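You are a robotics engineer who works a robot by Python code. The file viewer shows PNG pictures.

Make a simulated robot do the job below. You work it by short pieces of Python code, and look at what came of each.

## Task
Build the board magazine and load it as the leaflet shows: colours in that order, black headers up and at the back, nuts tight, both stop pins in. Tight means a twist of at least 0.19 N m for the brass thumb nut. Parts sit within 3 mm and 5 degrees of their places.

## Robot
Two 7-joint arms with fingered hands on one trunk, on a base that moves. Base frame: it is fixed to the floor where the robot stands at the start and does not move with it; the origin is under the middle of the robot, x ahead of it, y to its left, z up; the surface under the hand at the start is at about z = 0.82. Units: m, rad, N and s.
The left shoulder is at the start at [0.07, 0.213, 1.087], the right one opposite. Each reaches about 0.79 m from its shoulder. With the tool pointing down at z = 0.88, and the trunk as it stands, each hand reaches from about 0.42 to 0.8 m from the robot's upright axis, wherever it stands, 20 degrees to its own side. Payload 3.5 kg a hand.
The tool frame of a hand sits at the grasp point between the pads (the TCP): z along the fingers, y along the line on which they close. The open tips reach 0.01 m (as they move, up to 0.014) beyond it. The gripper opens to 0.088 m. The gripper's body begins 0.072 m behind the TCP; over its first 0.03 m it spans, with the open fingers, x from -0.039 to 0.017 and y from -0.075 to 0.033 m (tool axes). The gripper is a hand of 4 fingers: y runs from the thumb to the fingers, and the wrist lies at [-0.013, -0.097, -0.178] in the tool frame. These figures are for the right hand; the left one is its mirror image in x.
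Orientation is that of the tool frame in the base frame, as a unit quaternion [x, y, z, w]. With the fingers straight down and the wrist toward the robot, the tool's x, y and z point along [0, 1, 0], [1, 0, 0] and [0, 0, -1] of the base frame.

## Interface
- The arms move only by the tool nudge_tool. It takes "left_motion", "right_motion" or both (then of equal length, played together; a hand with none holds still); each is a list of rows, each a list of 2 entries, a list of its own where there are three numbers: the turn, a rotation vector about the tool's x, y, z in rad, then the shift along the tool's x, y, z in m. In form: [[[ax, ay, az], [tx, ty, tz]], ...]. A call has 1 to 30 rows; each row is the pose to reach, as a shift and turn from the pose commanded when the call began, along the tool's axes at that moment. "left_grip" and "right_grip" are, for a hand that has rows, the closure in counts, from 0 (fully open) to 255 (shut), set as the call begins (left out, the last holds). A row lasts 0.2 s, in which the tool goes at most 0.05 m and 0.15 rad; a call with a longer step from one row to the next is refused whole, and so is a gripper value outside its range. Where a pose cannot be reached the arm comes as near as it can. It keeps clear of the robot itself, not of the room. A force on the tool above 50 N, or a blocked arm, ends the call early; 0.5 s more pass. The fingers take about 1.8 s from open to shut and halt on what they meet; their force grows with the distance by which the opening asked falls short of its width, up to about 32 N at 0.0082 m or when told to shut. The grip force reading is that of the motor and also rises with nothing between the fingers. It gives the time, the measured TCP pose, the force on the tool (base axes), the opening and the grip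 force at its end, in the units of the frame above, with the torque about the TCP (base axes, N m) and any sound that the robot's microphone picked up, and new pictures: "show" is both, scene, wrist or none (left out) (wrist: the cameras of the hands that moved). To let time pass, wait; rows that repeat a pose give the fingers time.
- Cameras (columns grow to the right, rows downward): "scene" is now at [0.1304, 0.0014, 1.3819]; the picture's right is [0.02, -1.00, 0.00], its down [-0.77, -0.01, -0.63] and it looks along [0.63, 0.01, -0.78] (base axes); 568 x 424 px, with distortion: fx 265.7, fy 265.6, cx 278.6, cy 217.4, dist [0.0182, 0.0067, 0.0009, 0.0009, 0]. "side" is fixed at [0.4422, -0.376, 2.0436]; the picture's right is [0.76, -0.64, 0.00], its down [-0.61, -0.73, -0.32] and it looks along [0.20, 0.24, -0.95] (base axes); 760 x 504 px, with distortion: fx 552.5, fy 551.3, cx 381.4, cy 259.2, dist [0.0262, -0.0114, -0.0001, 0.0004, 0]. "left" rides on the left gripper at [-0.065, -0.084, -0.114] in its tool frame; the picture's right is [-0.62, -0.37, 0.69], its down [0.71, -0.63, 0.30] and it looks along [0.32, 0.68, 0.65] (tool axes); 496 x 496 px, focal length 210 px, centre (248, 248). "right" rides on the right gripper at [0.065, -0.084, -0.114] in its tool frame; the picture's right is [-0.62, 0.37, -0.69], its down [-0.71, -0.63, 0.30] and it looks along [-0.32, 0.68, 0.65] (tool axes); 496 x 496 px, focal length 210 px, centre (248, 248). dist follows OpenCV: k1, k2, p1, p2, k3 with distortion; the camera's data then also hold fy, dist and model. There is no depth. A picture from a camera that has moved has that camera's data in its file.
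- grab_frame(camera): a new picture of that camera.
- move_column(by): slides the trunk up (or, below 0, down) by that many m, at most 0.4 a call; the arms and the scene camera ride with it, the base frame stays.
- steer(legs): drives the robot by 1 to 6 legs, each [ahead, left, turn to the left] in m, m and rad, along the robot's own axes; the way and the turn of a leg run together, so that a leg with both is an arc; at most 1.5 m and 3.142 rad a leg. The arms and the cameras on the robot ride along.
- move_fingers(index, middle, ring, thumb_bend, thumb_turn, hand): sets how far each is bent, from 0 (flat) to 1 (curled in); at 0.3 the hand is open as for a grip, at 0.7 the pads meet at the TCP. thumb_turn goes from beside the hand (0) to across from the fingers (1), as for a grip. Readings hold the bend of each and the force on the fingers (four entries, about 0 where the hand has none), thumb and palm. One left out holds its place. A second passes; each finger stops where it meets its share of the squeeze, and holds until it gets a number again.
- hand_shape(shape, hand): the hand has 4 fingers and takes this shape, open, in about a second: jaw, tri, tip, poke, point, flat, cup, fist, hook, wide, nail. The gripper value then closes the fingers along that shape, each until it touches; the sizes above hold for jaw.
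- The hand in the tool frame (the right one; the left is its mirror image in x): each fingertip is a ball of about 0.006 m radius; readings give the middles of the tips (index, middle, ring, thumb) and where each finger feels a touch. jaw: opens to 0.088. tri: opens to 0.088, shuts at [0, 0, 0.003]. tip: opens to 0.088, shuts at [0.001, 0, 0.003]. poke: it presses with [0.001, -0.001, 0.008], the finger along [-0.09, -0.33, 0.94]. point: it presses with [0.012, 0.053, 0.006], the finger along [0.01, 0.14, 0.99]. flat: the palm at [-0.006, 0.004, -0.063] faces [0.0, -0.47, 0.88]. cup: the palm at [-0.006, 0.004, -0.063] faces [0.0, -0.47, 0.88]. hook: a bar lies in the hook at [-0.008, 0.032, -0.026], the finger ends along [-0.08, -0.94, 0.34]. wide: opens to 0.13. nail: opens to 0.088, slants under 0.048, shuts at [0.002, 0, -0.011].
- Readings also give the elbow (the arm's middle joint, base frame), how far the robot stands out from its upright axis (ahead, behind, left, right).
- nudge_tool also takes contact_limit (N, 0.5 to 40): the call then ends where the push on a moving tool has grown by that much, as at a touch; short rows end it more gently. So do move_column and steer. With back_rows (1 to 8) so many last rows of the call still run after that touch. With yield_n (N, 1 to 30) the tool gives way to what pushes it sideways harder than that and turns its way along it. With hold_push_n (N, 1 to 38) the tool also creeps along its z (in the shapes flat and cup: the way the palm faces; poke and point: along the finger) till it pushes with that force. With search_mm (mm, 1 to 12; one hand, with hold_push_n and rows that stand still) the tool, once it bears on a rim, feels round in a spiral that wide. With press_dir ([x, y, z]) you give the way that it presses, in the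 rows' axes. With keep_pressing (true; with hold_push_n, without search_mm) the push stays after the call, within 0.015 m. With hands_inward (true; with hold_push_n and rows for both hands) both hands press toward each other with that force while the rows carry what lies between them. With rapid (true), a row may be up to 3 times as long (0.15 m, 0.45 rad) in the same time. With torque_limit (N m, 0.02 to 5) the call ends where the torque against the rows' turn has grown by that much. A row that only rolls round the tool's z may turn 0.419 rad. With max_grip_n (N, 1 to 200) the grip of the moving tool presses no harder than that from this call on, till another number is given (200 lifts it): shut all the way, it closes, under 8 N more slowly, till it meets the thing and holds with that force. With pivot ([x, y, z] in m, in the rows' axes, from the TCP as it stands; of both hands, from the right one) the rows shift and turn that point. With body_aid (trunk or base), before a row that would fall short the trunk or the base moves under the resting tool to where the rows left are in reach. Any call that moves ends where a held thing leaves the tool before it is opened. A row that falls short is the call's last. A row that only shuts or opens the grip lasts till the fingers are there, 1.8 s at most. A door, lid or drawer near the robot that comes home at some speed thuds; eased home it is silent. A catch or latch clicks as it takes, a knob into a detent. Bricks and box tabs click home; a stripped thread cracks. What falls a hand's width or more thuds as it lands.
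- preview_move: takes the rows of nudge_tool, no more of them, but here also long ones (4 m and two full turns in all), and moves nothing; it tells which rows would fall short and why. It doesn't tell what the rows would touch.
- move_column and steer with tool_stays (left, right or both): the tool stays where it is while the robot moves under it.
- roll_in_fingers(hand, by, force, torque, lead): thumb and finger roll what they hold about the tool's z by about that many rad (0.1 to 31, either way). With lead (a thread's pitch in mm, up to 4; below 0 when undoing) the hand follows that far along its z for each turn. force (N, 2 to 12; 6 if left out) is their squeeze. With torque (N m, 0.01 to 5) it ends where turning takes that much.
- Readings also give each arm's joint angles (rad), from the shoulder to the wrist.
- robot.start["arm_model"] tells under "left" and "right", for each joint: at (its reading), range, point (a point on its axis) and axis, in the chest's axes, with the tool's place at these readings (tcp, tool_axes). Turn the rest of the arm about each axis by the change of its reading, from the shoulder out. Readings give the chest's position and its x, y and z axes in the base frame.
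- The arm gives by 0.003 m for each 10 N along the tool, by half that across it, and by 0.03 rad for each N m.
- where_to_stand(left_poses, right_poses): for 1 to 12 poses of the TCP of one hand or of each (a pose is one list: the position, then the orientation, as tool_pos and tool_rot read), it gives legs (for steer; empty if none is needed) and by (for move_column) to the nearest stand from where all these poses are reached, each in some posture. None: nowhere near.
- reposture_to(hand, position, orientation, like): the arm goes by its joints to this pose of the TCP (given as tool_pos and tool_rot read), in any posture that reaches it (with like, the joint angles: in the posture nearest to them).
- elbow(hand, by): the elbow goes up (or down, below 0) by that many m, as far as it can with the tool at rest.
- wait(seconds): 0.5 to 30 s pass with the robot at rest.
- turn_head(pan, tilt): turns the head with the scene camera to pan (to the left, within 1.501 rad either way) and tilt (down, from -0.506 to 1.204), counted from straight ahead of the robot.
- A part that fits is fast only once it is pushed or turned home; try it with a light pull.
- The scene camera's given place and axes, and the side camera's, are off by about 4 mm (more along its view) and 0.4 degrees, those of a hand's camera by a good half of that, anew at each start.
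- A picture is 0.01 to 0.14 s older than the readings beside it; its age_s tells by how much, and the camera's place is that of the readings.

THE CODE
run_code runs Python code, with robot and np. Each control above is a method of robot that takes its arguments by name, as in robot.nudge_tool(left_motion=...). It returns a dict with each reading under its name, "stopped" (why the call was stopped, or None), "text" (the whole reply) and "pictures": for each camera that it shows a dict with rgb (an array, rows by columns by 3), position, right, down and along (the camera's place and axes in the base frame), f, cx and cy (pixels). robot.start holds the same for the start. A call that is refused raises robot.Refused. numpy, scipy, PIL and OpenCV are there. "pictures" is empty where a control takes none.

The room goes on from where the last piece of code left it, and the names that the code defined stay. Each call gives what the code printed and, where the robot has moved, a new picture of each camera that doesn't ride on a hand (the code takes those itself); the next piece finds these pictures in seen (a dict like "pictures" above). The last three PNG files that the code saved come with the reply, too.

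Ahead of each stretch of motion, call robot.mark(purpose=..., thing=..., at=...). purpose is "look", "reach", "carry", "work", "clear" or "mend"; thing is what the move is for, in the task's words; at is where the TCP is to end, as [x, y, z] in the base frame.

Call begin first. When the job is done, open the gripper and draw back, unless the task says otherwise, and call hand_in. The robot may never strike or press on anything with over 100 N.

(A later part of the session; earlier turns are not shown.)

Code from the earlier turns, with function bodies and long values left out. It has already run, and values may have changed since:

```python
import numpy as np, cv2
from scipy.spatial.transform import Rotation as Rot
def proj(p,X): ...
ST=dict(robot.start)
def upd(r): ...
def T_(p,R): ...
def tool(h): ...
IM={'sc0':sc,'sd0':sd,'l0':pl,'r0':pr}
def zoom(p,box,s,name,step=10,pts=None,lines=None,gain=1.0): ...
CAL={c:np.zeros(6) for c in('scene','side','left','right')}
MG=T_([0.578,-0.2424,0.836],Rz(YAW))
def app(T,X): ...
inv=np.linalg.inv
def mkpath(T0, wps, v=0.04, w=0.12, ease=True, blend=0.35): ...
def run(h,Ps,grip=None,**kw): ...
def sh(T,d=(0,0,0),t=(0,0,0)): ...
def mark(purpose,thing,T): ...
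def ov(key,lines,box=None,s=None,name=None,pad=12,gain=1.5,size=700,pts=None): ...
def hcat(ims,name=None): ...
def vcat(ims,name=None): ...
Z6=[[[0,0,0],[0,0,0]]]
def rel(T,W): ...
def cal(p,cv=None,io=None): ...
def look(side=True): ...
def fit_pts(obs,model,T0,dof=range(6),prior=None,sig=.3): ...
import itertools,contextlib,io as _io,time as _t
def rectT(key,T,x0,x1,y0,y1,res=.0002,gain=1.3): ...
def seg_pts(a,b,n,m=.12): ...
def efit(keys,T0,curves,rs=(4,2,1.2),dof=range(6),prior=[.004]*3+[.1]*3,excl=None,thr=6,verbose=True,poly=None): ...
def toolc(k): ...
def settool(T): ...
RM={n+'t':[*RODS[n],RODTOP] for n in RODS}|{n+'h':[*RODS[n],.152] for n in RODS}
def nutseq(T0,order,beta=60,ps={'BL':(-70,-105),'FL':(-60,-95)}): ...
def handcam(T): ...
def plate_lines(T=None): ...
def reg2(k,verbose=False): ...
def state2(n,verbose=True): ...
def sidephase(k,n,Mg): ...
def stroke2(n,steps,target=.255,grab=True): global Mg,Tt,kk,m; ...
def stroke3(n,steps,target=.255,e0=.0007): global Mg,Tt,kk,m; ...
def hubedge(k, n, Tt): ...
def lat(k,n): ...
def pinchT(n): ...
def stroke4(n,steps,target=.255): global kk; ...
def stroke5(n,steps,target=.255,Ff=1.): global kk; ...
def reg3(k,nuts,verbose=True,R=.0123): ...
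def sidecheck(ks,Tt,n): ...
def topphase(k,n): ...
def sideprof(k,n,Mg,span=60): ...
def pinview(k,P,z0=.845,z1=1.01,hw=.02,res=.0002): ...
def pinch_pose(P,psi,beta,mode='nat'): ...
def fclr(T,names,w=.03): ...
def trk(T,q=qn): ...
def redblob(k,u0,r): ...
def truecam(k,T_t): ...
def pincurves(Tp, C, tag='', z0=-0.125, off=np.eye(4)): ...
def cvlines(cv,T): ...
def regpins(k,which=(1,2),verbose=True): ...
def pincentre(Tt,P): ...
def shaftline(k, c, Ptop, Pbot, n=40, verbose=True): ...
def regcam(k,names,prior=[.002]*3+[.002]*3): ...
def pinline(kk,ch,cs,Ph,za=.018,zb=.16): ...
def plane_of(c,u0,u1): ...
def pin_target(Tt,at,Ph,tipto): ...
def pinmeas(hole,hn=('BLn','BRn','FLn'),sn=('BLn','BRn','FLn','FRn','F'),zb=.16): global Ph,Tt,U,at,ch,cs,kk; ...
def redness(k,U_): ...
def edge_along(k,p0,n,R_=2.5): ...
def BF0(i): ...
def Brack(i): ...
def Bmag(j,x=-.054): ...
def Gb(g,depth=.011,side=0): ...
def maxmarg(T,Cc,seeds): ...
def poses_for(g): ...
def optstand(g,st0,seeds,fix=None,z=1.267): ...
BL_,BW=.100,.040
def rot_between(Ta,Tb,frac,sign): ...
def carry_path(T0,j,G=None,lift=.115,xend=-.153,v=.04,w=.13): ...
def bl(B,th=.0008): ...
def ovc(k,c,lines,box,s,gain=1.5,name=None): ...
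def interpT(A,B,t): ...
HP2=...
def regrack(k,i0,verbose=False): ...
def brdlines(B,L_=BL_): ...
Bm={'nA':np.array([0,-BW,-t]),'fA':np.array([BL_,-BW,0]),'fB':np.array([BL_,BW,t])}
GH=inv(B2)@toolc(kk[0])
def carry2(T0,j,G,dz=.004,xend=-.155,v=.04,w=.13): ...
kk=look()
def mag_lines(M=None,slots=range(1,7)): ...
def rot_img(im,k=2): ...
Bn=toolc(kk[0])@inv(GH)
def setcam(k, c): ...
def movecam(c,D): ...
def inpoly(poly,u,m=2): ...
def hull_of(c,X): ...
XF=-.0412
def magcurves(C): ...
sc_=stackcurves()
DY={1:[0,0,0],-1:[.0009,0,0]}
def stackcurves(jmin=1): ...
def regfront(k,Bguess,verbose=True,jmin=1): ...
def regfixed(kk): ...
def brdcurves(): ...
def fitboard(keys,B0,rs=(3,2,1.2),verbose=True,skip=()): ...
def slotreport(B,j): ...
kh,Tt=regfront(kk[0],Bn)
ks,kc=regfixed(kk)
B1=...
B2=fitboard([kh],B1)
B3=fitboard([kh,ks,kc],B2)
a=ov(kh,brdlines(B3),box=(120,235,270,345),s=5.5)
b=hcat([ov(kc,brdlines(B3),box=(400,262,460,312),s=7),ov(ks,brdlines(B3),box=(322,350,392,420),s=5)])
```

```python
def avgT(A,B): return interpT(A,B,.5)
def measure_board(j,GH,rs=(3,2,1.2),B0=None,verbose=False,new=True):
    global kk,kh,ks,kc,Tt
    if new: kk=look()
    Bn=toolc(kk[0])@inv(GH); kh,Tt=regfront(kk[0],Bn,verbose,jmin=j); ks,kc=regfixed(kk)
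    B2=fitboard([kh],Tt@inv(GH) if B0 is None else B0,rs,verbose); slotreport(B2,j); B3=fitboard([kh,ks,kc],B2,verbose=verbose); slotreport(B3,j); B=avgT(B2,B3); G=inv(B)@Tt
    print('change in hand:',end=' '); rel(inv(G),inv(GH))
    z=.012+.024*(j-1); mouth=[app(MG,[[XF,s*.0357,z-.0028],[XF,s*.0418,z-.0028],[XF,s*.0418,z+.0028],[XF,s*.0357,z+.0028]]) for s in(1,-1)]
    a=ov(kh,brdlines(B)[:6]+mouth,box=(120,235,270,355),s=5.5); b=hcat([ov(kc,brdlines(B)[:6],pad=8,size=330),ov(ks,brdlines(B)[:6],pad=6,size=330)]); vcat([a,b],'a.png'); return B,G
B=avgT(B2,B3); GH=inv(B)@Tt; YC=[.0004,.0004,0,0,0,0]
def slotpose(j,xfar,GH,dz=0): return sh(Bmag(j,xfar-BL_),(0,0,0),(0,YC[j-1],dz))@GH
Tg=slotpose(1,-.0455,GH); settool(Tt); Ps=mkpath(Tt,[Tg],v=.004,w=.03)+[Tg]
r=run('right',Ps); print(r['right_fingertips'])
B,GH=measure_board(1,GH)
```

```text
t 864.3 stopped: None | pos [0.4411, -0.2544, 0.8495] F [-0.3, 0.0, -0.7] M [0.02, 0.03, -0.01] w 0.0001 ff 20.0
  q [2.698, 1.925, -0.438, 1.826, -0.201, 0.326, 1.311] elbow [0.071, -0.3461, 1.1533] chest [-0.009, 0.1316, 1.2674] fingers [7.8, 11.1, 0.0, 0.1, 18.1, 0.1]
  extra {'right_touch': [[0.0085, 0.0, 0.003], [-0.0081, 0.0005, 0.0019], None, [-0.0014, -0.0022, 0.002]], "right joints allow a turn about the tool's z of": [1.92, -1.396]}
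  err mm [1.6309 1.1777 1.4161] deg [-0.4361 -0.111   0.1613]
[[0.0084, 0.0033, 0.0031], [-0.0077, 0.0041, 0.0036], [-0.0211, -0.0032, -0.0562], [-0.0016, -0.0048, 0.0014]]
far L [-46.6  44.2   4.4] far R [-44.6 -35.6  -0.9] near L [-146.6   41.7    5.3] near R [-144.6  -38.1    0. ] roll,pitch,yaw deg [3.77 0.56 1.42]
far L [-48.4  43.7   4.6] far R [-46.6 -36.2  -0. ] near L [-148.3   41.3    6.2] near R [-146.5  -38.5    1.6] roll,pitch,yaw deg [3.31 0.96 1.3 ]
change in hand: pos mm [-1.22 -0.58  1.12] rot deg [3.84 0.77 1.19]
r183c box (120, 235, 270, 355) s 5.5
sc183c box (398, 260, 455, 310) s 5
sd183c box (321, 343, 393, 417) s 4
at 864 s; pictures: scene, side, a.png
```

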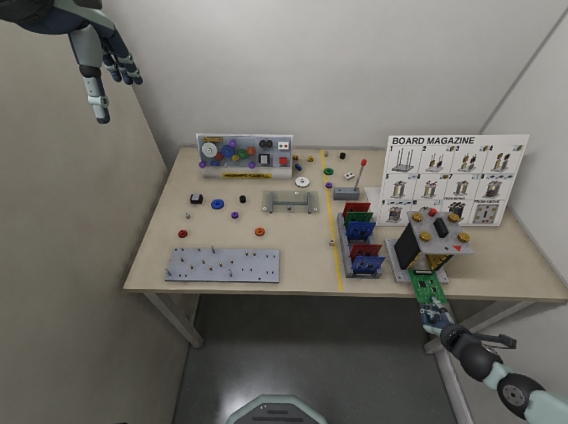

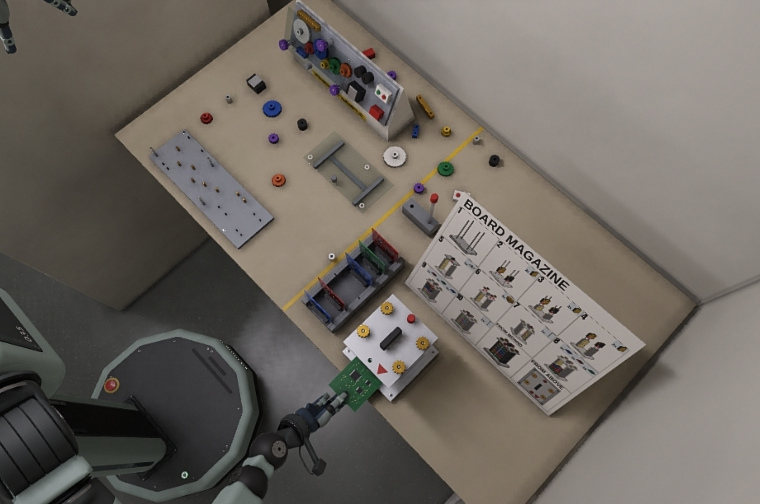

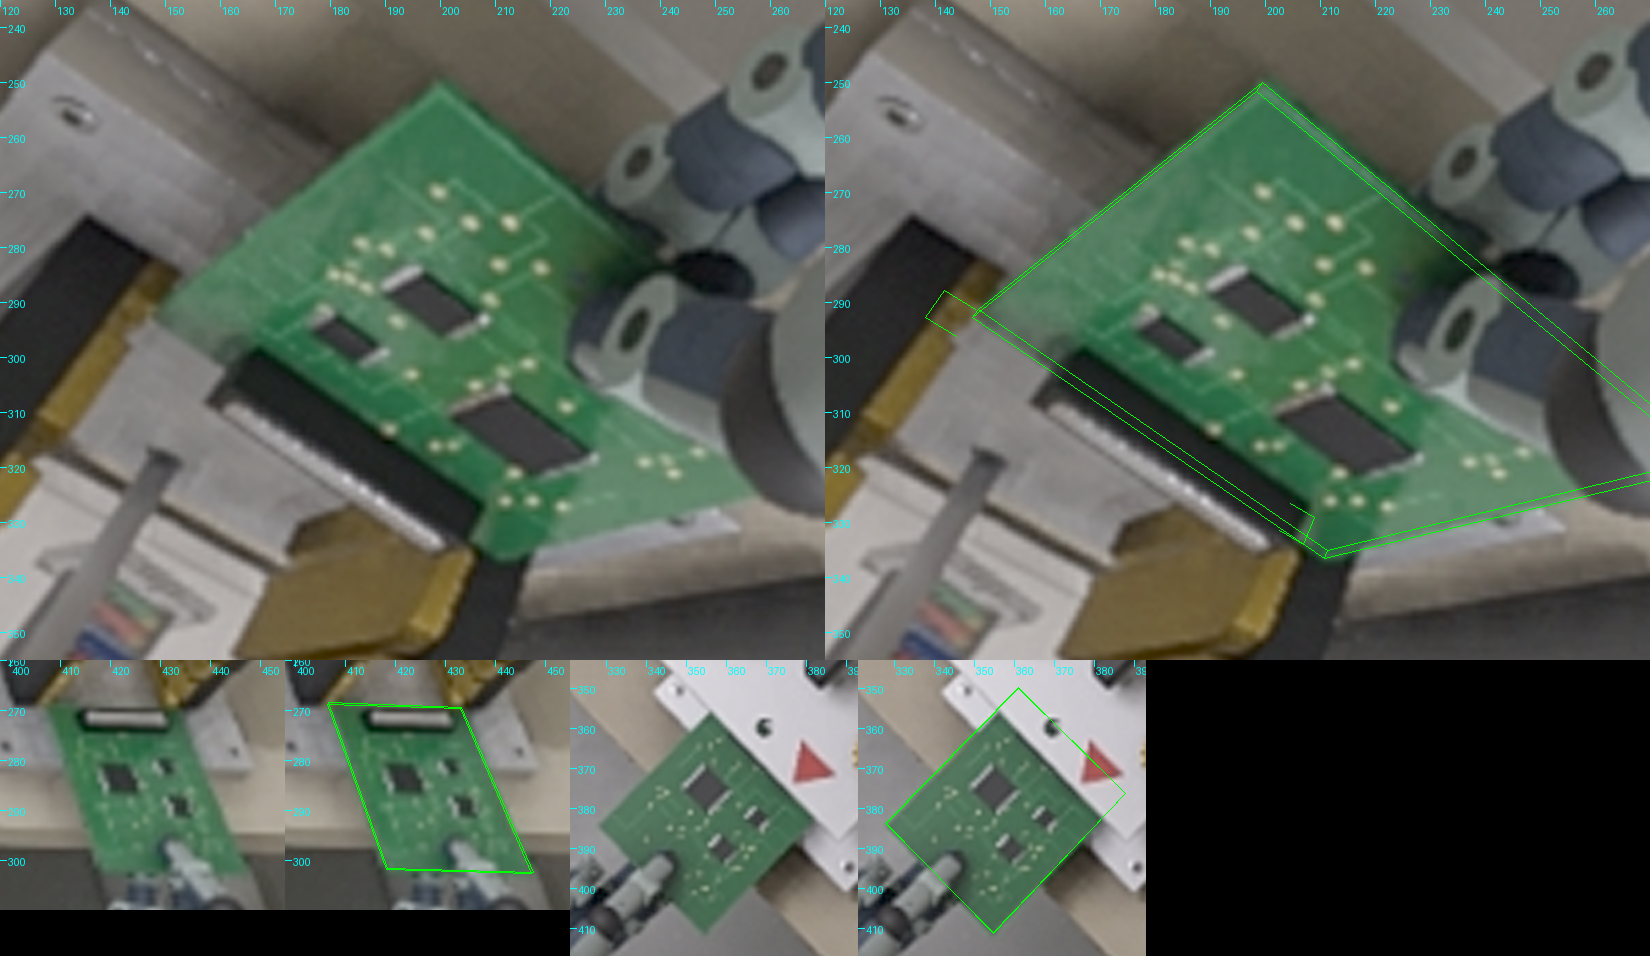

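```python
Tg=slotpose(1,-.0445,GH); settool(Tt); Ps=mkpath(Tt,[Tg],v=.002,w=.015)+[Tg]
r=run('right',Ps); print(r['right_fingertips'])
B,GH=measure_board(1,GH)
```

```text
t 865.8 stopped: None | pos [0.4424, -0.2551, 0.8464] F [0.3, 0.0, 0.4] M [-0.01, 0.02, 0.02] w 0.0001 ff 20.0
  q [2.721, 1.972, -0.456, 1.822, -0.237, 0.389, 1.227] elbow [0.0642, -0.342, 1.1409] chest [-0.0091, 0.1318, 1.2674] fingers [9.4, 8.9, 0.0, 0.1, 17.9, 0.0]
  extra {'right_touch': [[0.0045, 0.0018, 0.0039], [-0.0078, -0.0005, 0.0023], None, [-0.0016, -0.0011, 0.0014]], "right joints allow a turn about the tool's z of": [1.92, -1.222]}
  err mm [ 0.7475 -0.0222 -0.7362] deg [0.1334 0.1713 0.0852]
[[0.0041, 0.0044, 0.0042], [-0.0077, 0.0018, 0.0015], [-0.0211, -0.0032, -0.0562], [0.0009, -0.005, 0.0018]]
far L [-53.   41.6   1.5] far R [-52.2 -38.4  -0.3] near L [-152.9   40.7    3.7] near R [-152.2  -39.3    1.8] roll,pitch,yaw deg [1.32 1.23 0.54]
far L [-49.1  48.3  -2.6] far R [-43.6 -31.1 -10.7] near L [-148.8   41.2   -0.1] near R [-143.3  -38.2   -8.2] roll,pitch,yaw deg [5.77 1.64 4.02]
change in hand: pos mm [-4.1  -0.35 -0.78] rot deg [3.31 1.33 2.38]
r184c box (120, 235, 270, 355) s 5.5
sc184c box (397, 262, 455, 312) s 5
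sd184c box (321, 345, 392, 418) s 4
at 866 s; pictures: scene, side, a.png
```

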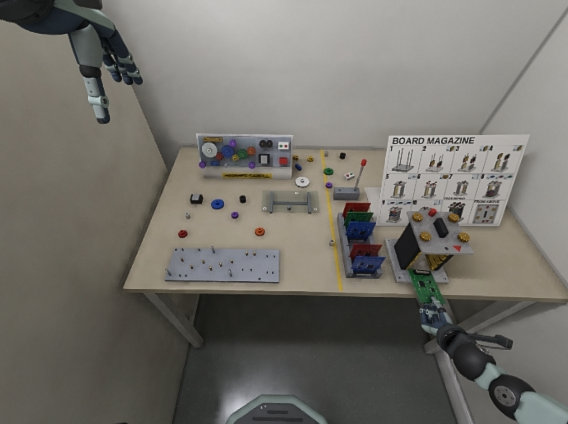

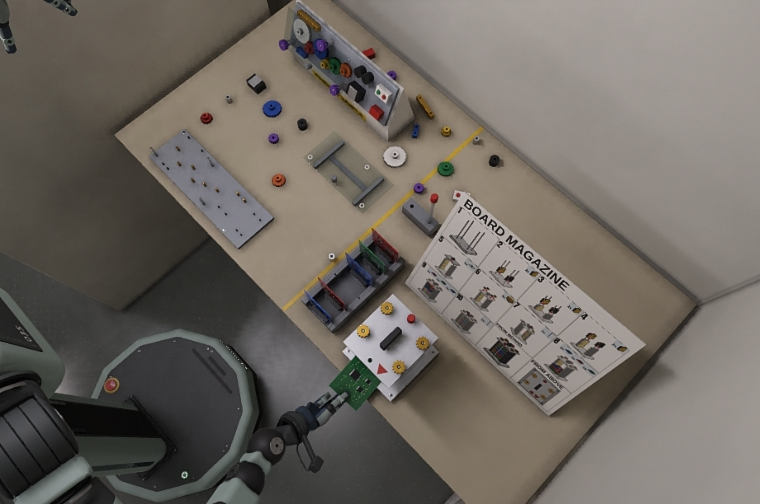

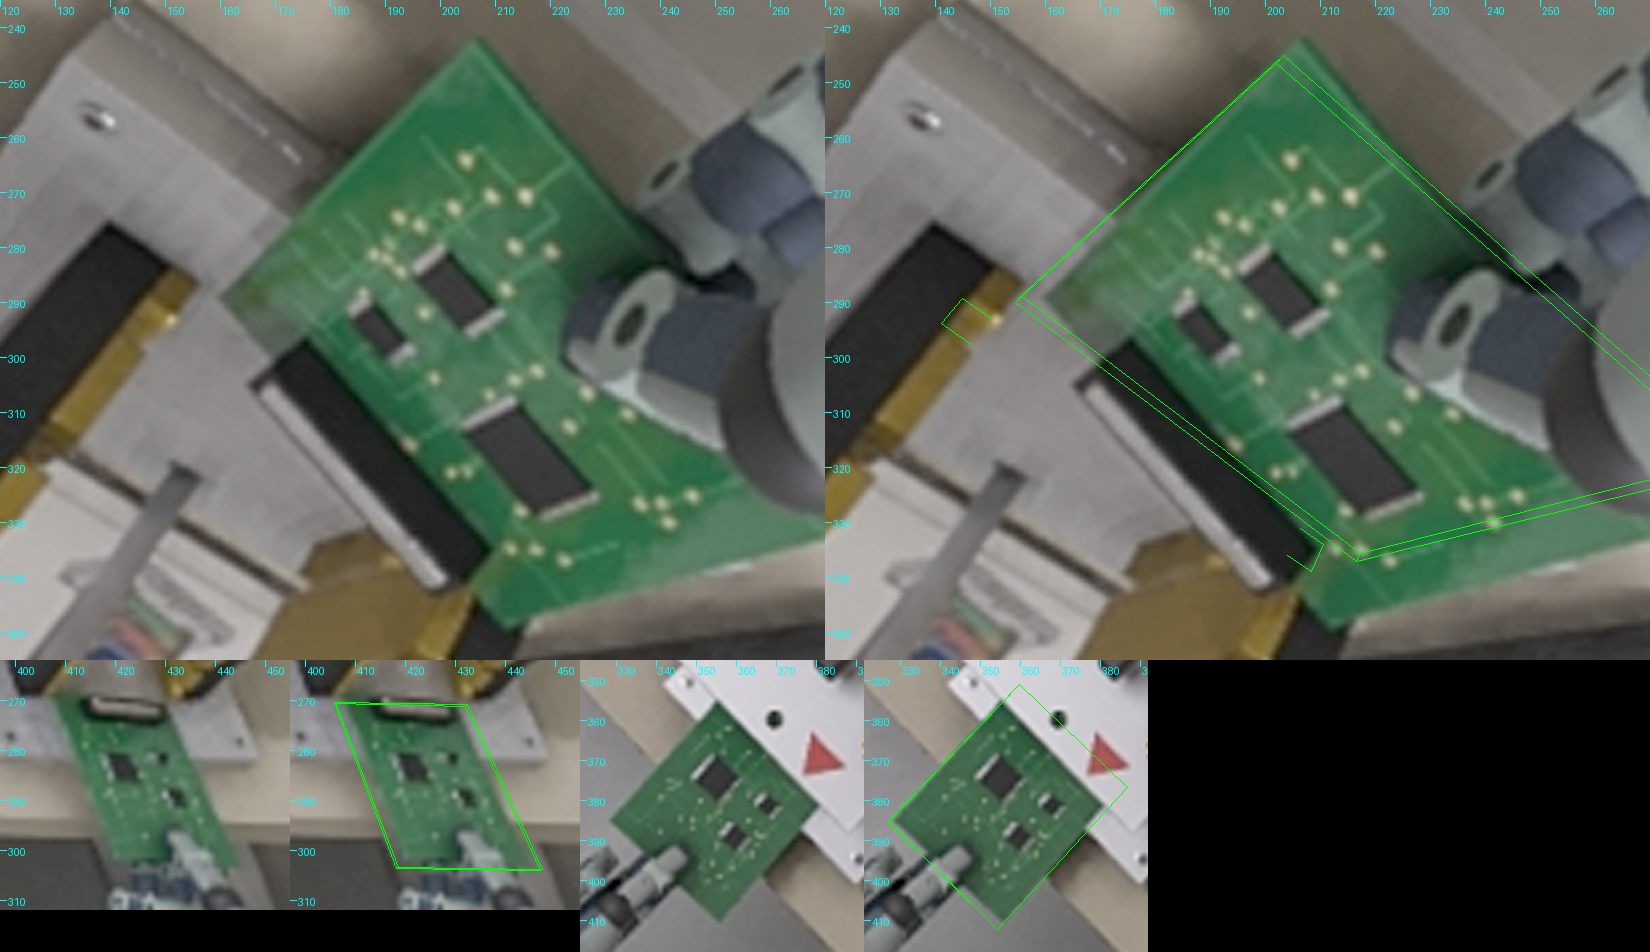

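```python
def ftp(r): print('t',r['time'],'bend',r['right_bend'],'tips',[r['right_fingertips'][i] for i in(0,1,3)],'ff',[r['right_finger forces'][i] for i in(0,1,4)],'w',r['right_gripper_width'],r['right_finger_force'],'F',r['right_wrist_force'])
ftp(ST); ims=[]
for i in range(2):
    r=upd(robot.wait(seconds=.5)); ftp(r); k=look()[0]; ims.append(zoom(IM[k],(130,230,280,360),3,None,gain=1.4))
hcat(ims,'a.png')
```

```text
t 865.8 bend [0.7, 0.72, 1.0, 0.7, 1.0] tips [[0.0041, 0.0044, 0.0042], [-0.0077, 0.0018, 0.0015], [0.0009, -0.005, 0.0018]] ff [9.4, 8.9, 17.9] w 0.0001 20.0 F [0.3, 0.0, 0.4]
t 866.3 bend [0.69, 0.72, 1.0, 0.69, 1.0] tips [[0.0073, 0.0033, 0.0035], [-0.0077, 0.0018, 0.0015], [-0.0001, -0.0059, 0.0021]] ff [8.1, 9.4, 17.2] w 0.0001 20.0 F [0.1, 0.4, 0.1]
t 866.8 bend [0.7, 0.71, 1.0, 0.69, 1.0] tips [[0.0093, 0.0025, 0.0031], [-0.0067, 0.0036, 0.0017], [-0.0001, -0.0059, 0.0021]] ff [9.6, 10.7, 19.9] w 0.0001 19.6 F [0.0, 0.1, 0.1]
at 867 s; pictures: scene, side, a.png
```

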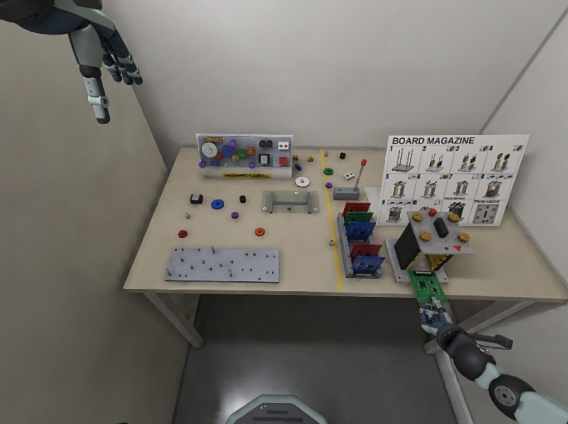

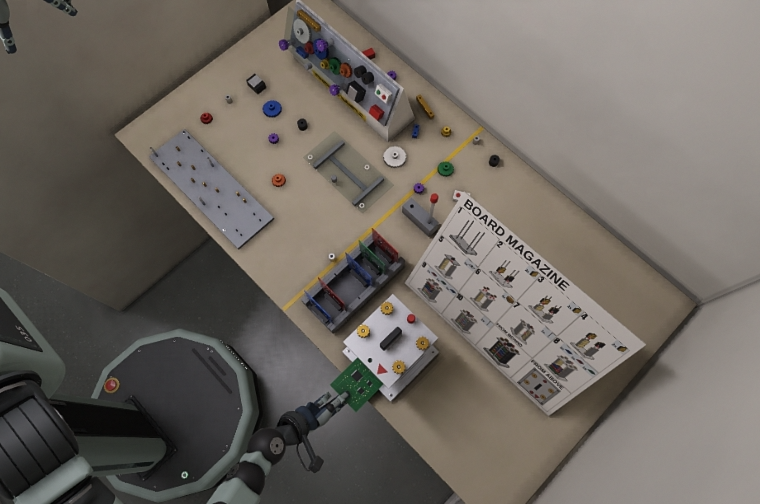

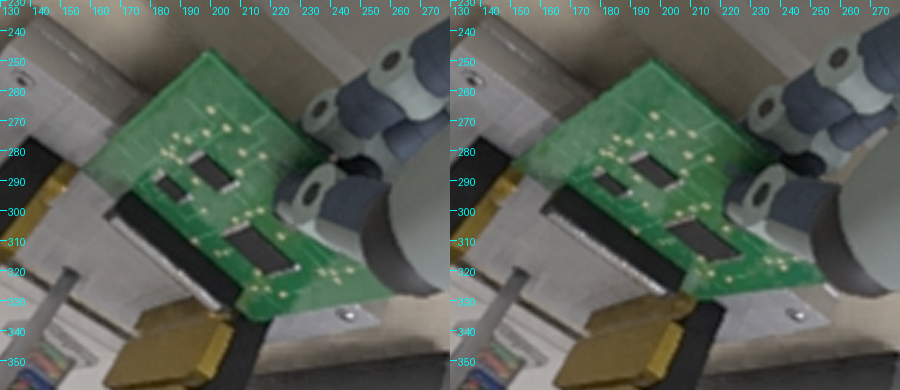

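```python
mark('mend','green board (first)',tool('right'))
ims=[]
r=upd(robot.nudge_tool(right_motion=Z6[:3] if len(Z6)>3 else Z6,right_grip=255,max_grip_n=10)); ftp(r); k=look()[0]; ims.append(zoom(IM[k],(130,230,280,360),3,None,gain=1.4))
for i in range(2):
    r=upd(robot.wait(seconds=.5)); ftp(r); k=look()[0]; ims.append(zoom(IM[k],(130,230,280,360),3,None,gain=1.4))
hcat(ims,'a.png')
```

```text
t 867.5 bend [0.7, 0.71, 1.0, 0.69, 1.0] tips [[0.0084, 0.0027, 0.0029], [-0.0044, 0.0033, 0.0018], [-0.0009, -0.0073, 0.0014]] ff [4.1, 7.3, 10.9] w 0.0001 11.2 F [0.7, -0.7, -1.2]
t 868.0 bend [0.7, 0.71, 1.0, 0.7, 1.0] tips [[0.007, 0.0031, 0.0029], [-0.0103, 0.0027, 0.0024], [-0.0024, -0.0071, 0.0016]] ff [4.1, 5.6, 9.4] w 0.0001 10.3 F [0.3, 0.3, -0.4]
t 868.5 bend [0.7, 0.71, 1.0, 0.69, 1.0] tips [[0.007, 0.0031, 0.0029], [-0.0101, 0.002, 0.0011], [-0.0024, -0.0071, 0.0016]] ff [4.3, 5.7, 9.8] w 0.0001 10.0 F [-0.7, -0.2, -0.4]
at 869 s; pictures: scene, side, a.png
```

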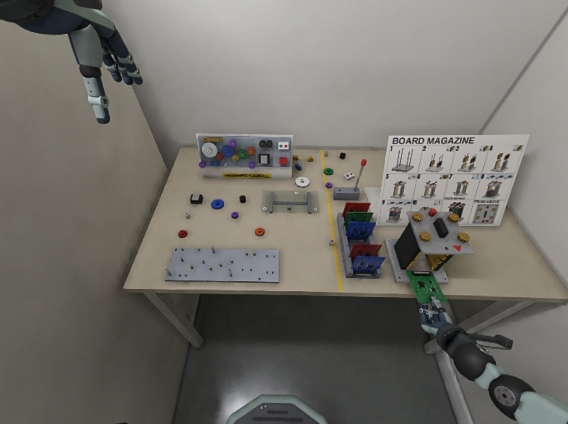

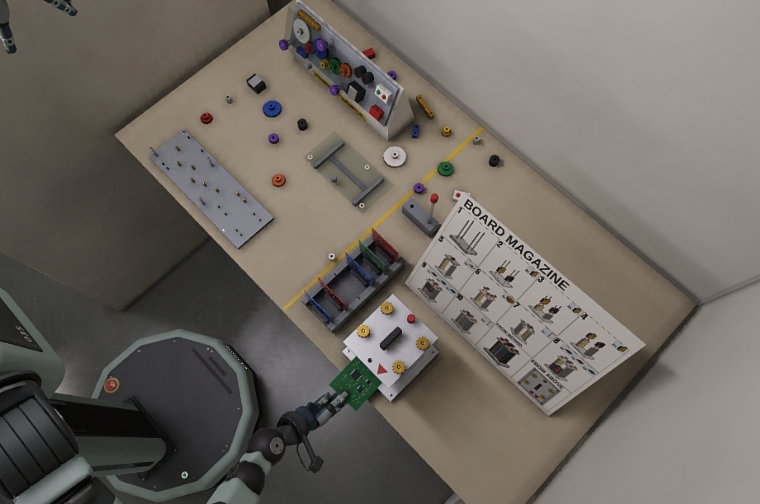

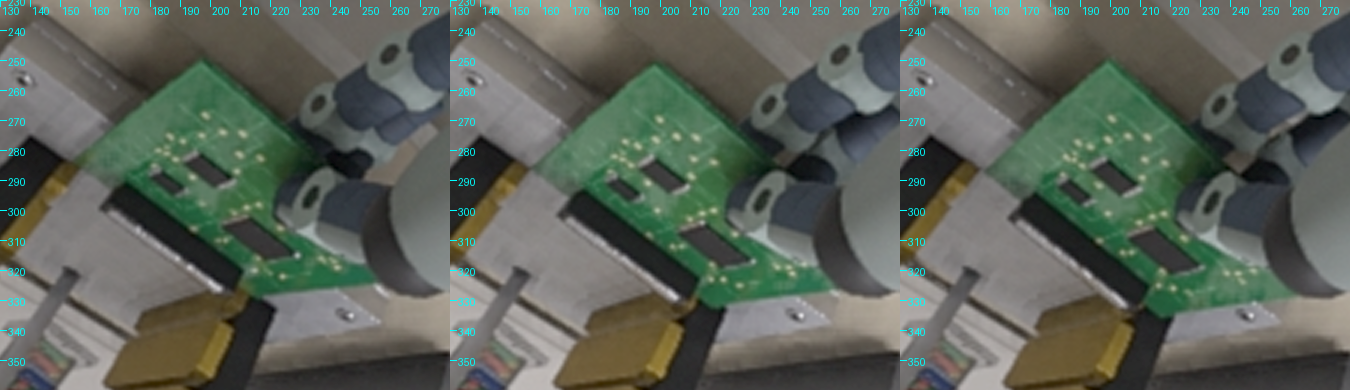

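```python
ims=[]
for i in range(3):
    r=upd(robot.wait(seconds=.7)); ftp(r); k=look()[0]; ims.append(zoom(IM[k],(130,230,280,360),3,None,gain=1.4))
hcat(ims,'a.png')
```

```text
t 869.2 bend [0.7, 0.72, 1.0, 0.69, 1.0] tips [[0.007, 0.0024, 0.0039], [-0.0101, 0.002, 0.0011], [-0.0024, -0.0071, 0.0016]] ff [4.4, 5.7, 9.8] w 0.0001 10.1 F [-0.9, -0.9, -0.2]
t 870.0 bend [0.7, 0.71, 1.0, 0.69, 1.0] tips [[0.0066, 0.0028, 0.0023], [-0.0077, 0.0039, 0.0032], [-0.0024, -0.0071, 0.0016]] ff [3.9, 4.3, 7.9] w 0.0001 10.3 F [-0.9, -0.8, 0.8]
t 870.6 bend [0.7, 0.71, 1.0, 0.7, 1.0] tips [[0.0073, 0.0031, 0.0049], [-0.0056, 0.004, 0.0024], [-0.0021, -0.0057, 0.0021]] ff [4.2, 5.1, 8.9] w 0.0001 9.7 F [0.0, 0.0, 0.3]
at 871 s; pictures: scene, side, a.png
```

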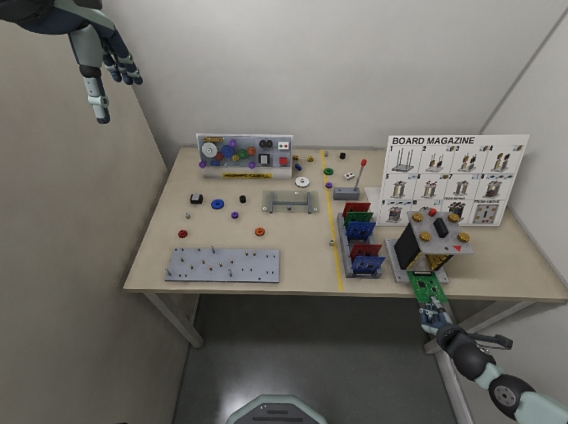

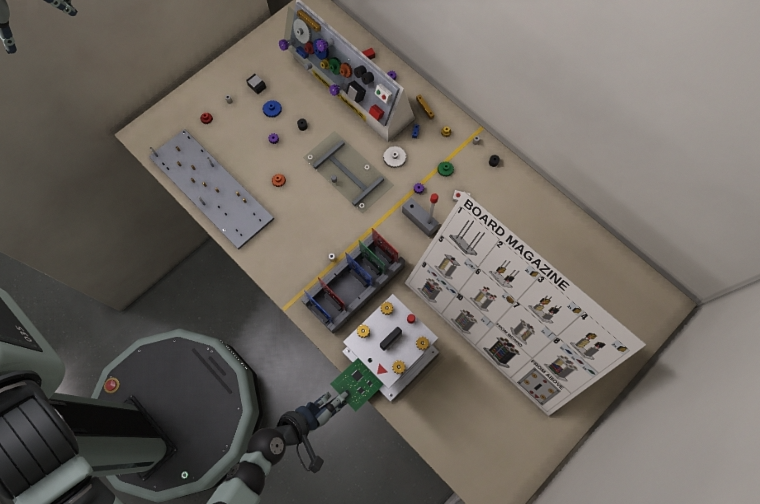

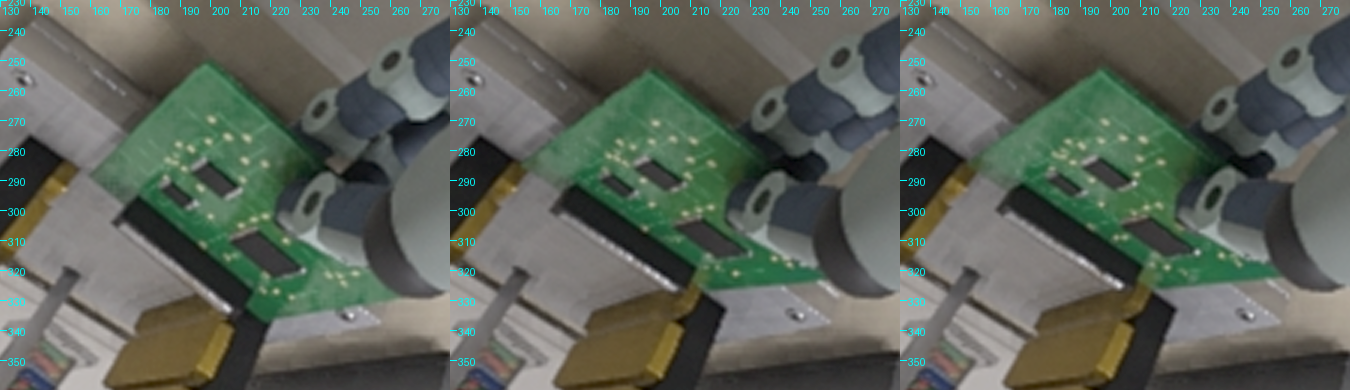

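```python
ims=[]
r=upd(robot.move_fingers(hand='right',index=.725,middle=.73,thumb_bend=.72)); ftp(r); k=look()[0]; ims.append(zoom(IM[k],(130,230,280,360),3,None,gain=1.4))
for i in range(2):
    r=upd(robot.wait(seconds=.6)); ftp(r); k=look()[0]; ims.append(zoom(IM[k],(130,230,280,360),3,None,gain=1.4))
hcat(ims,'a.png')
```

```text
t 871.5 bend [0.65, 0.68, 1.0, 0.73, 1.0] tips [[0.0074, 0.0107, 0.0035], [-0.008, 0.0076, 0.0028], [0.0016, -0.0015, 0.0001]] ff [2.2, 2.3, 4.2] w 0.0001 4.6 F [0.2, 0.0, -0.1]
t 872.1 bend [0.64, 0.68, 1.0, 0.73, 1.0] tips [[0.0066, 0.0106, 0.0041], [-0.008, 0.0089, 0.0038], [0.0016, -0.0015, 0.0001]] ff [2.3, 2.3, 4.3] w 0.0001 3.9 F [0.2, 0.5, -0.2]
t 872.7 bend [0.64, 0.68, 1.0, 0.73, 1.0] tips [[0.0066, 0.0106, 0.0041], [-0.008, 0.0089, 0.0038], [0.0016, -0.0015, 0.0001]] ff [2.4, 2.3, 4.2] w 0.0001 4.4 F [0.6, 0.9, -0.6]
at 873 s; pictures: scene, side, a.png
```

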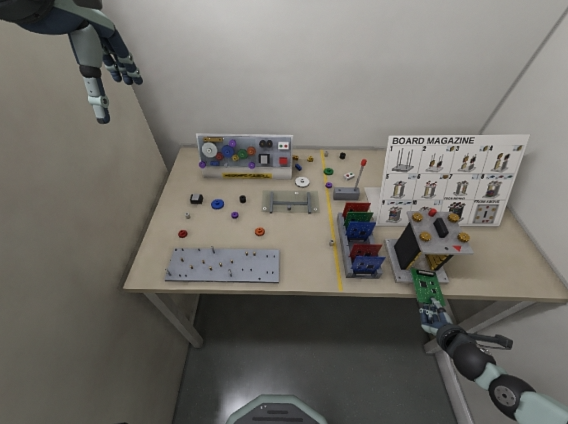

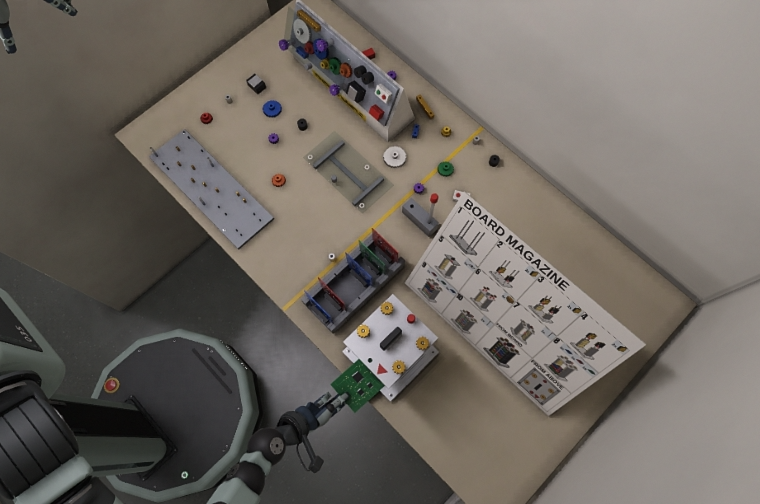

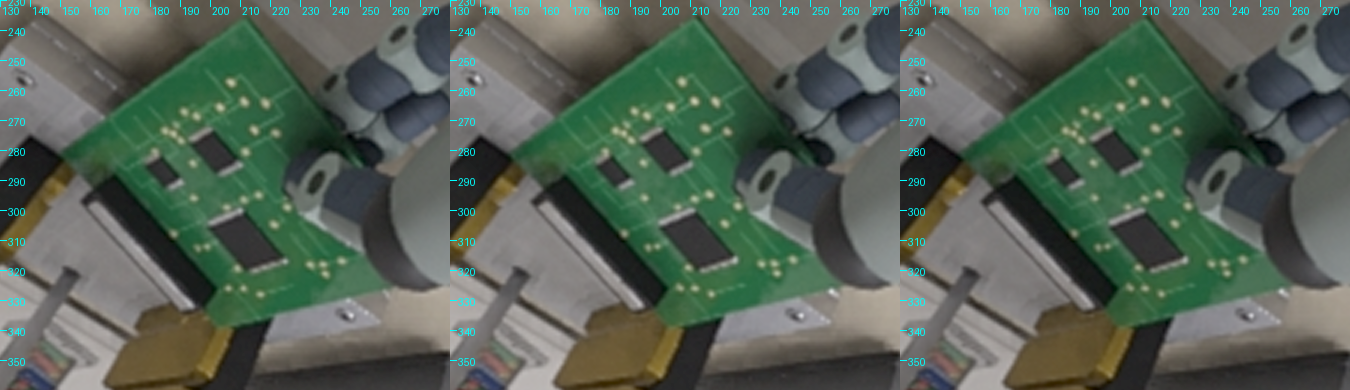

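```python
kk=look(); zoom(IM[kk[0]],(130,225,280,360),7,'b.png',gain=1.4)
def init_board(k,nA,fA,fB,GH,j):
    kh_,Tt_=regfront(k,toolc(k)@inv(GH),False,jmin=j)
    return fit_pts({(kh_,'nA'):np.array(nA),(kh_,'fA'):np.array(fA),(kh_,'fB'):np.array(fB)},Bm,Tt_@inv(GH),prior=[.002,.003,.004,.3,.2,.2],sig=.5)
B1=init_board(kk[0],(212.5,235.5),(150.5,281),(203,339.5),GH,1); slotreport(B1,1)
B,GH=measure_board(1,GH,B0=B1,new=False,verbose=True)
```

```text
res px {'r196cnA': (-0.0, 0.1), 'r196cfA': (-0.2, -0.4), 'r196cfB': (0.3, 0.2)} sd [ 1.88  0.37  1.82 11.16 13.25  5.51]
far L [-46.4  34.5   7.6] far R [-50.2 -43.7  -8.6] near L [-146.1   40.3    3.5] near R [-150.   -38.   -12.7] roll,pitch,yaw deg [11.64 -2.66 -3.04]
r196 {'ps+1': (14, 0.11, 0.11), 'ps-1': (14, -0.03, 0.13), 'outL': (15, 0.11, 0.13), 'midL': (19, -0.23, 0.23), 'loL': (12, -0.1, 0.2), 'hiL': (5, 0.14, 0.81), 'outR': (9, -0.77, 0.77), 'midR': (20, 0.14, 0.14), 'inR': (20, 0.02, 0.09), 'loR': (15, -0.59, 0.6), 'hiR': (10, 0.23, 0.23)}
sd [0.23 0.06 0.06 1.02 2.99 1.07]
pos mm [ 1.47 -0.14 -0.31] rot deg [-0.12 -0.06  0.06]
r196c {'near': (7, -0.01, 0.02), 'sideA': (16, -0.03, 0.1), 'sideB': (10, 0.1, 0.31), 'farA': (4, -0.01, 0.08), 'farB': (2, -0.37, 0.44)}
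sd [0.8  0.2  0.77 5.95 4.98 3.57]
far L [-45.   34.2   7.1] far R [-48.5 -44.1  -9.3] near L [-144.8   39.6    2.6] near R [-148.3  -38.7  -13.8] roll,pitch,yaw deg [11.75 -2.92 -2.82]
r196c {'near': (7, 0.01, 0.03), 'sideA': (16, 0.02, 0.1), 'sideB': (10, 0.07, 0.33), 'farA': (4, -0.03, 0.1), 'farB': (2, -0.58, 0.58)}
sd196c {'oA': (10, 0.06, 0.06), 'oB': (10, -0.18, 0.18), 'oN': (8, -0.02, 0.03)}
sc196c {'oA': (10, -0.07, 0.14), 'oB': (8, -0.14, 0.24), 'oN': (8, 0.02, 0.31), 'oF': (2, 0.49, 0.65)}
sd [0.21 0.17 0.27 4.43 2.7  2.99]
far L [-45.   34.1   7.2] far R [-48.5 -44.1  -9.3] near L [-144.7   39.5    2.7] near R [-148.2  -38.7  -13.9] roll,pitch,yaw deg [11.84 -2.92 -2.82]
change in hand: pos mm [ 3.09 -0.99 -4.98] rot deg [ 8.19 -4.66 -4.84]
r196c box (120, 235, 270, 355) s 5.5
sc196c box (401, 259, 453, 313) s 6
sd196c box (323, 346, 395, 418) s 4
at 873 s; pictures: b.png, a.png
```

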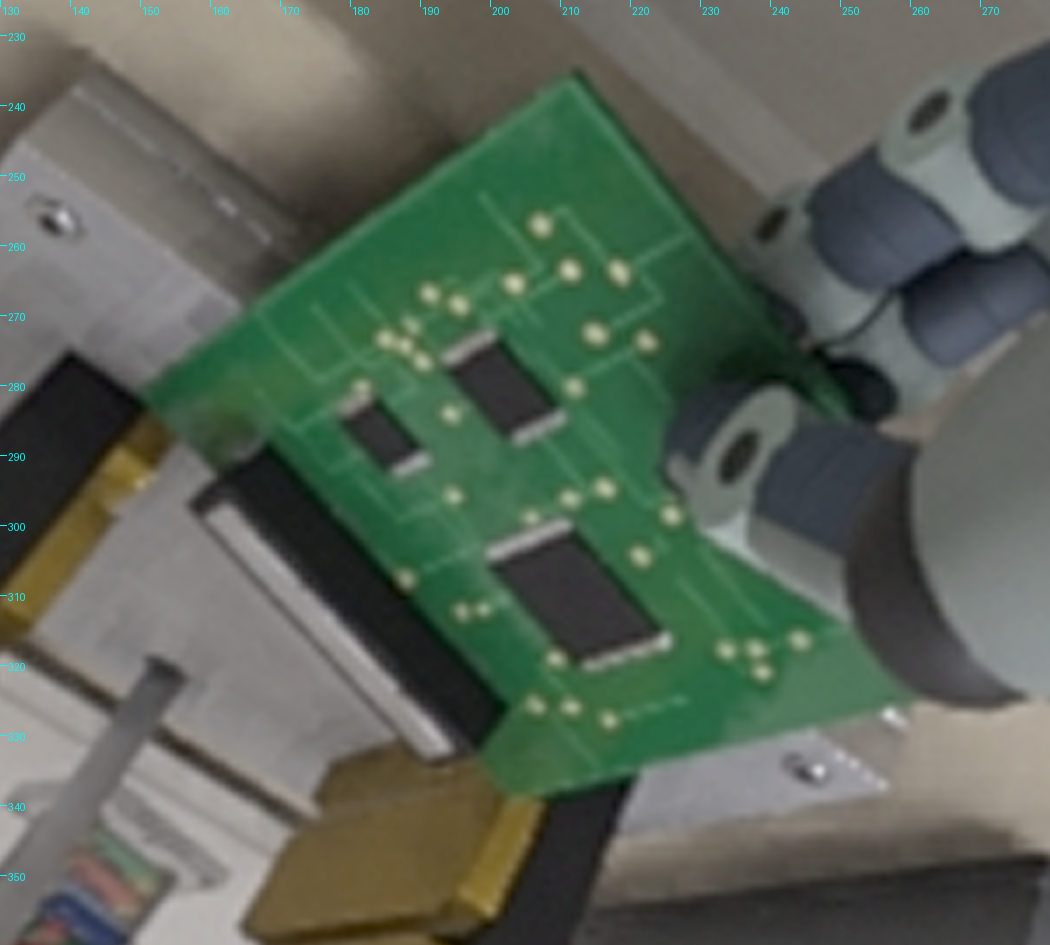

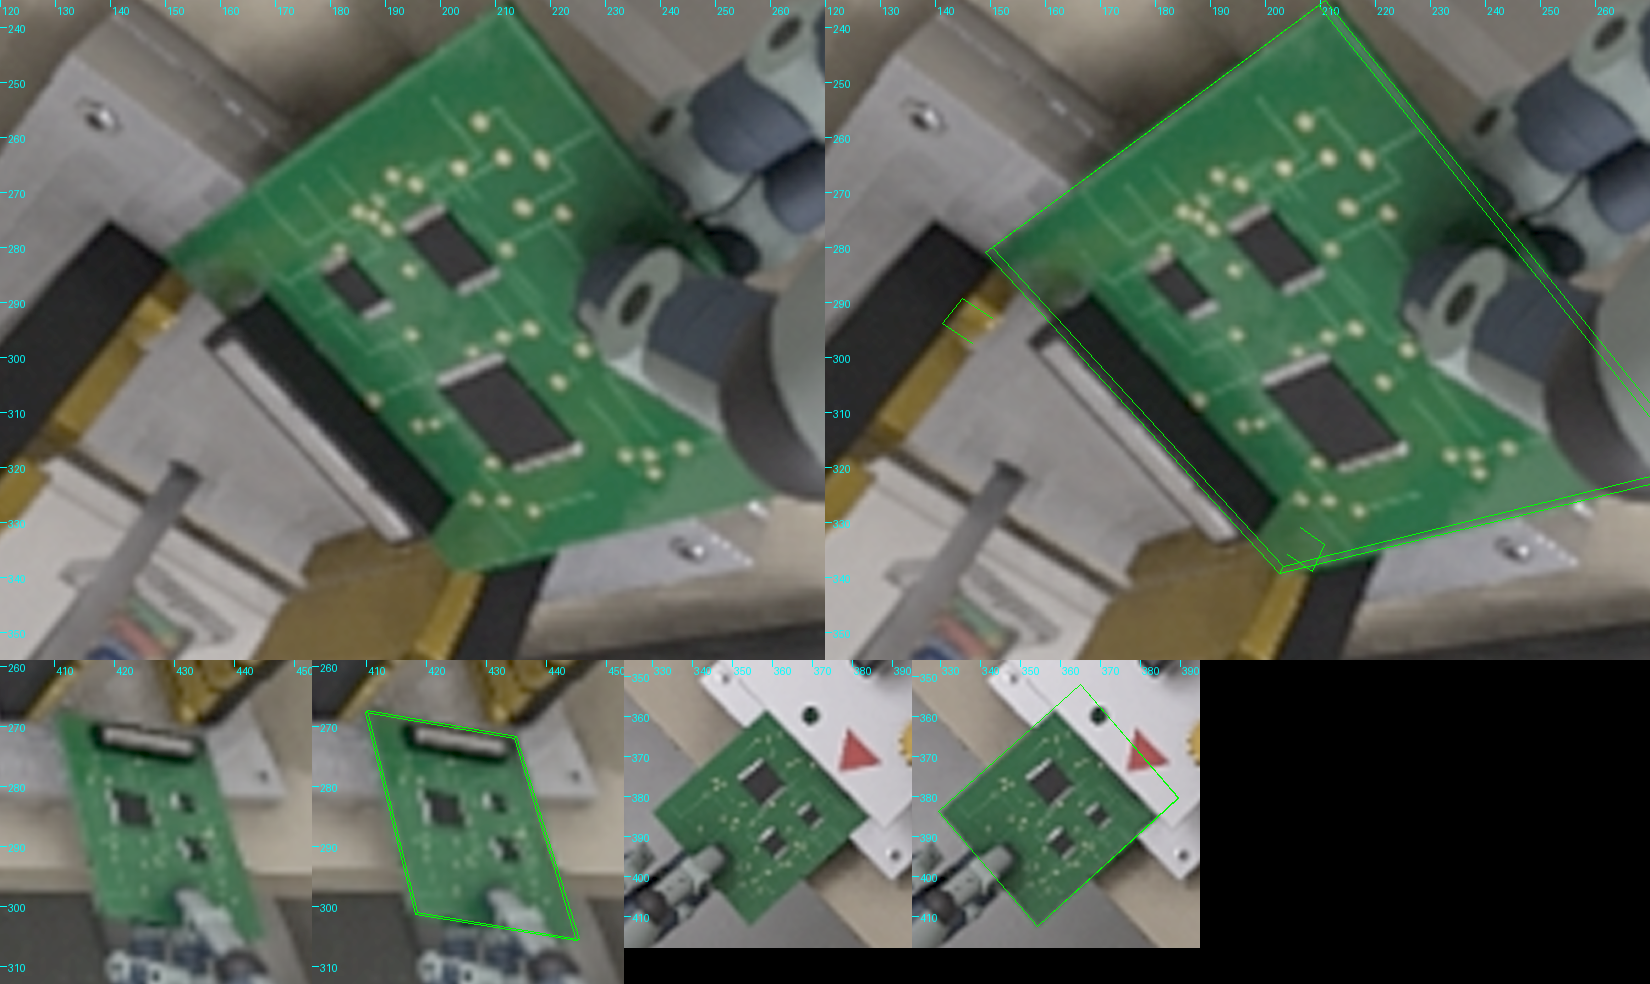

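```python
mark('carry','green board (first)',Bmag(1,-.115)@GH)
Tg=slotpose(1,-.046,GH,dz=.0005); settool(Tt); Ps=mkpath(Tt,[Tg],v=.003,w=.04)+[Tg]*2
r=run('right',Ps); ftp(r)
kk=look(); zoom(IM[kk[0]],(130,225,280,360),7,'b.png',gain=1.4)
B,GH2=measure_board(1,GH,rs=(6,4,2,1.2),new=False)
```

```text
t 874.6 stopped: None | pos [0.4436, -0.2545, 0.8513] F [0.5, -0.1, 0.1] M [-0.03, 0.0, -0.02] w 0.0001 ff 5.1
  q [2.723, 2.011, -0.428, 1.862, -0.241, 0.541, 0.983] elbow [0.0582, -0.3355, 1.1333] chest [-0.0091, 0.1318, 1.268] fingers [2.5, 2.4, 0.0, 0.0, 4.5, 0.1]
  extra {'left_mean force': [-0.1, -0.15, -0.17], 'right_mean force': [0.21, 0.22, -0.31], 'right_touch': [[0.0072, 0.0076, 0.0048], [-0.0068, 0.0043, 0.0033], None, [0.0003, 0.0037, -0.0003]], "right joints allow a turn about the tool's z of": [2.269, -1.222]}
  err mm [ 2.3071 -1.6499 -1.627 ] deg [-0.3198 -0.1456  0.1364]
t 874.6 bend [0.64, 0.68, 1.0, 0.73, 1.0] tips [[0.0066, 0.0106, 0.0041], [-0.008, 0.0089, 0.0038], [0.0016, -0.0015, 0.0001]] ff [2.5, 2.4, 4.5] w 0.0001 5.1 F [0.5, -0.1, 0.1]
far L [-44.   40.1  -3.4] far R [-43.8 -39.9  -3.3] near L [-144.    39.8   -1.4] near R [-143.8  -40.2   -1.3] roll,pitch,yaw deg [-0.05  1.12  0.16]
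far L [-45.8  40.3  -3.8] far R [-45.3 -39.7  -2.6] near L [-145.8   39.6   -1. ] near R [-145.2  -40.4    0.3] roll,pitch,yaw deg [-0.92  1.63  0.4 ]
change in hand: pos mm [ 0.9   0.08 -0.68] rot deg [-0.25  1.59  0.52]
r197c box (120, 235, 270, 355) s 5.5
sc197c box (398, 261, 456, 310) s 5
sd197c box (323, 344, 395, 417) s 4
at 875 s; pictures: scene, side, b.png, a.png
```

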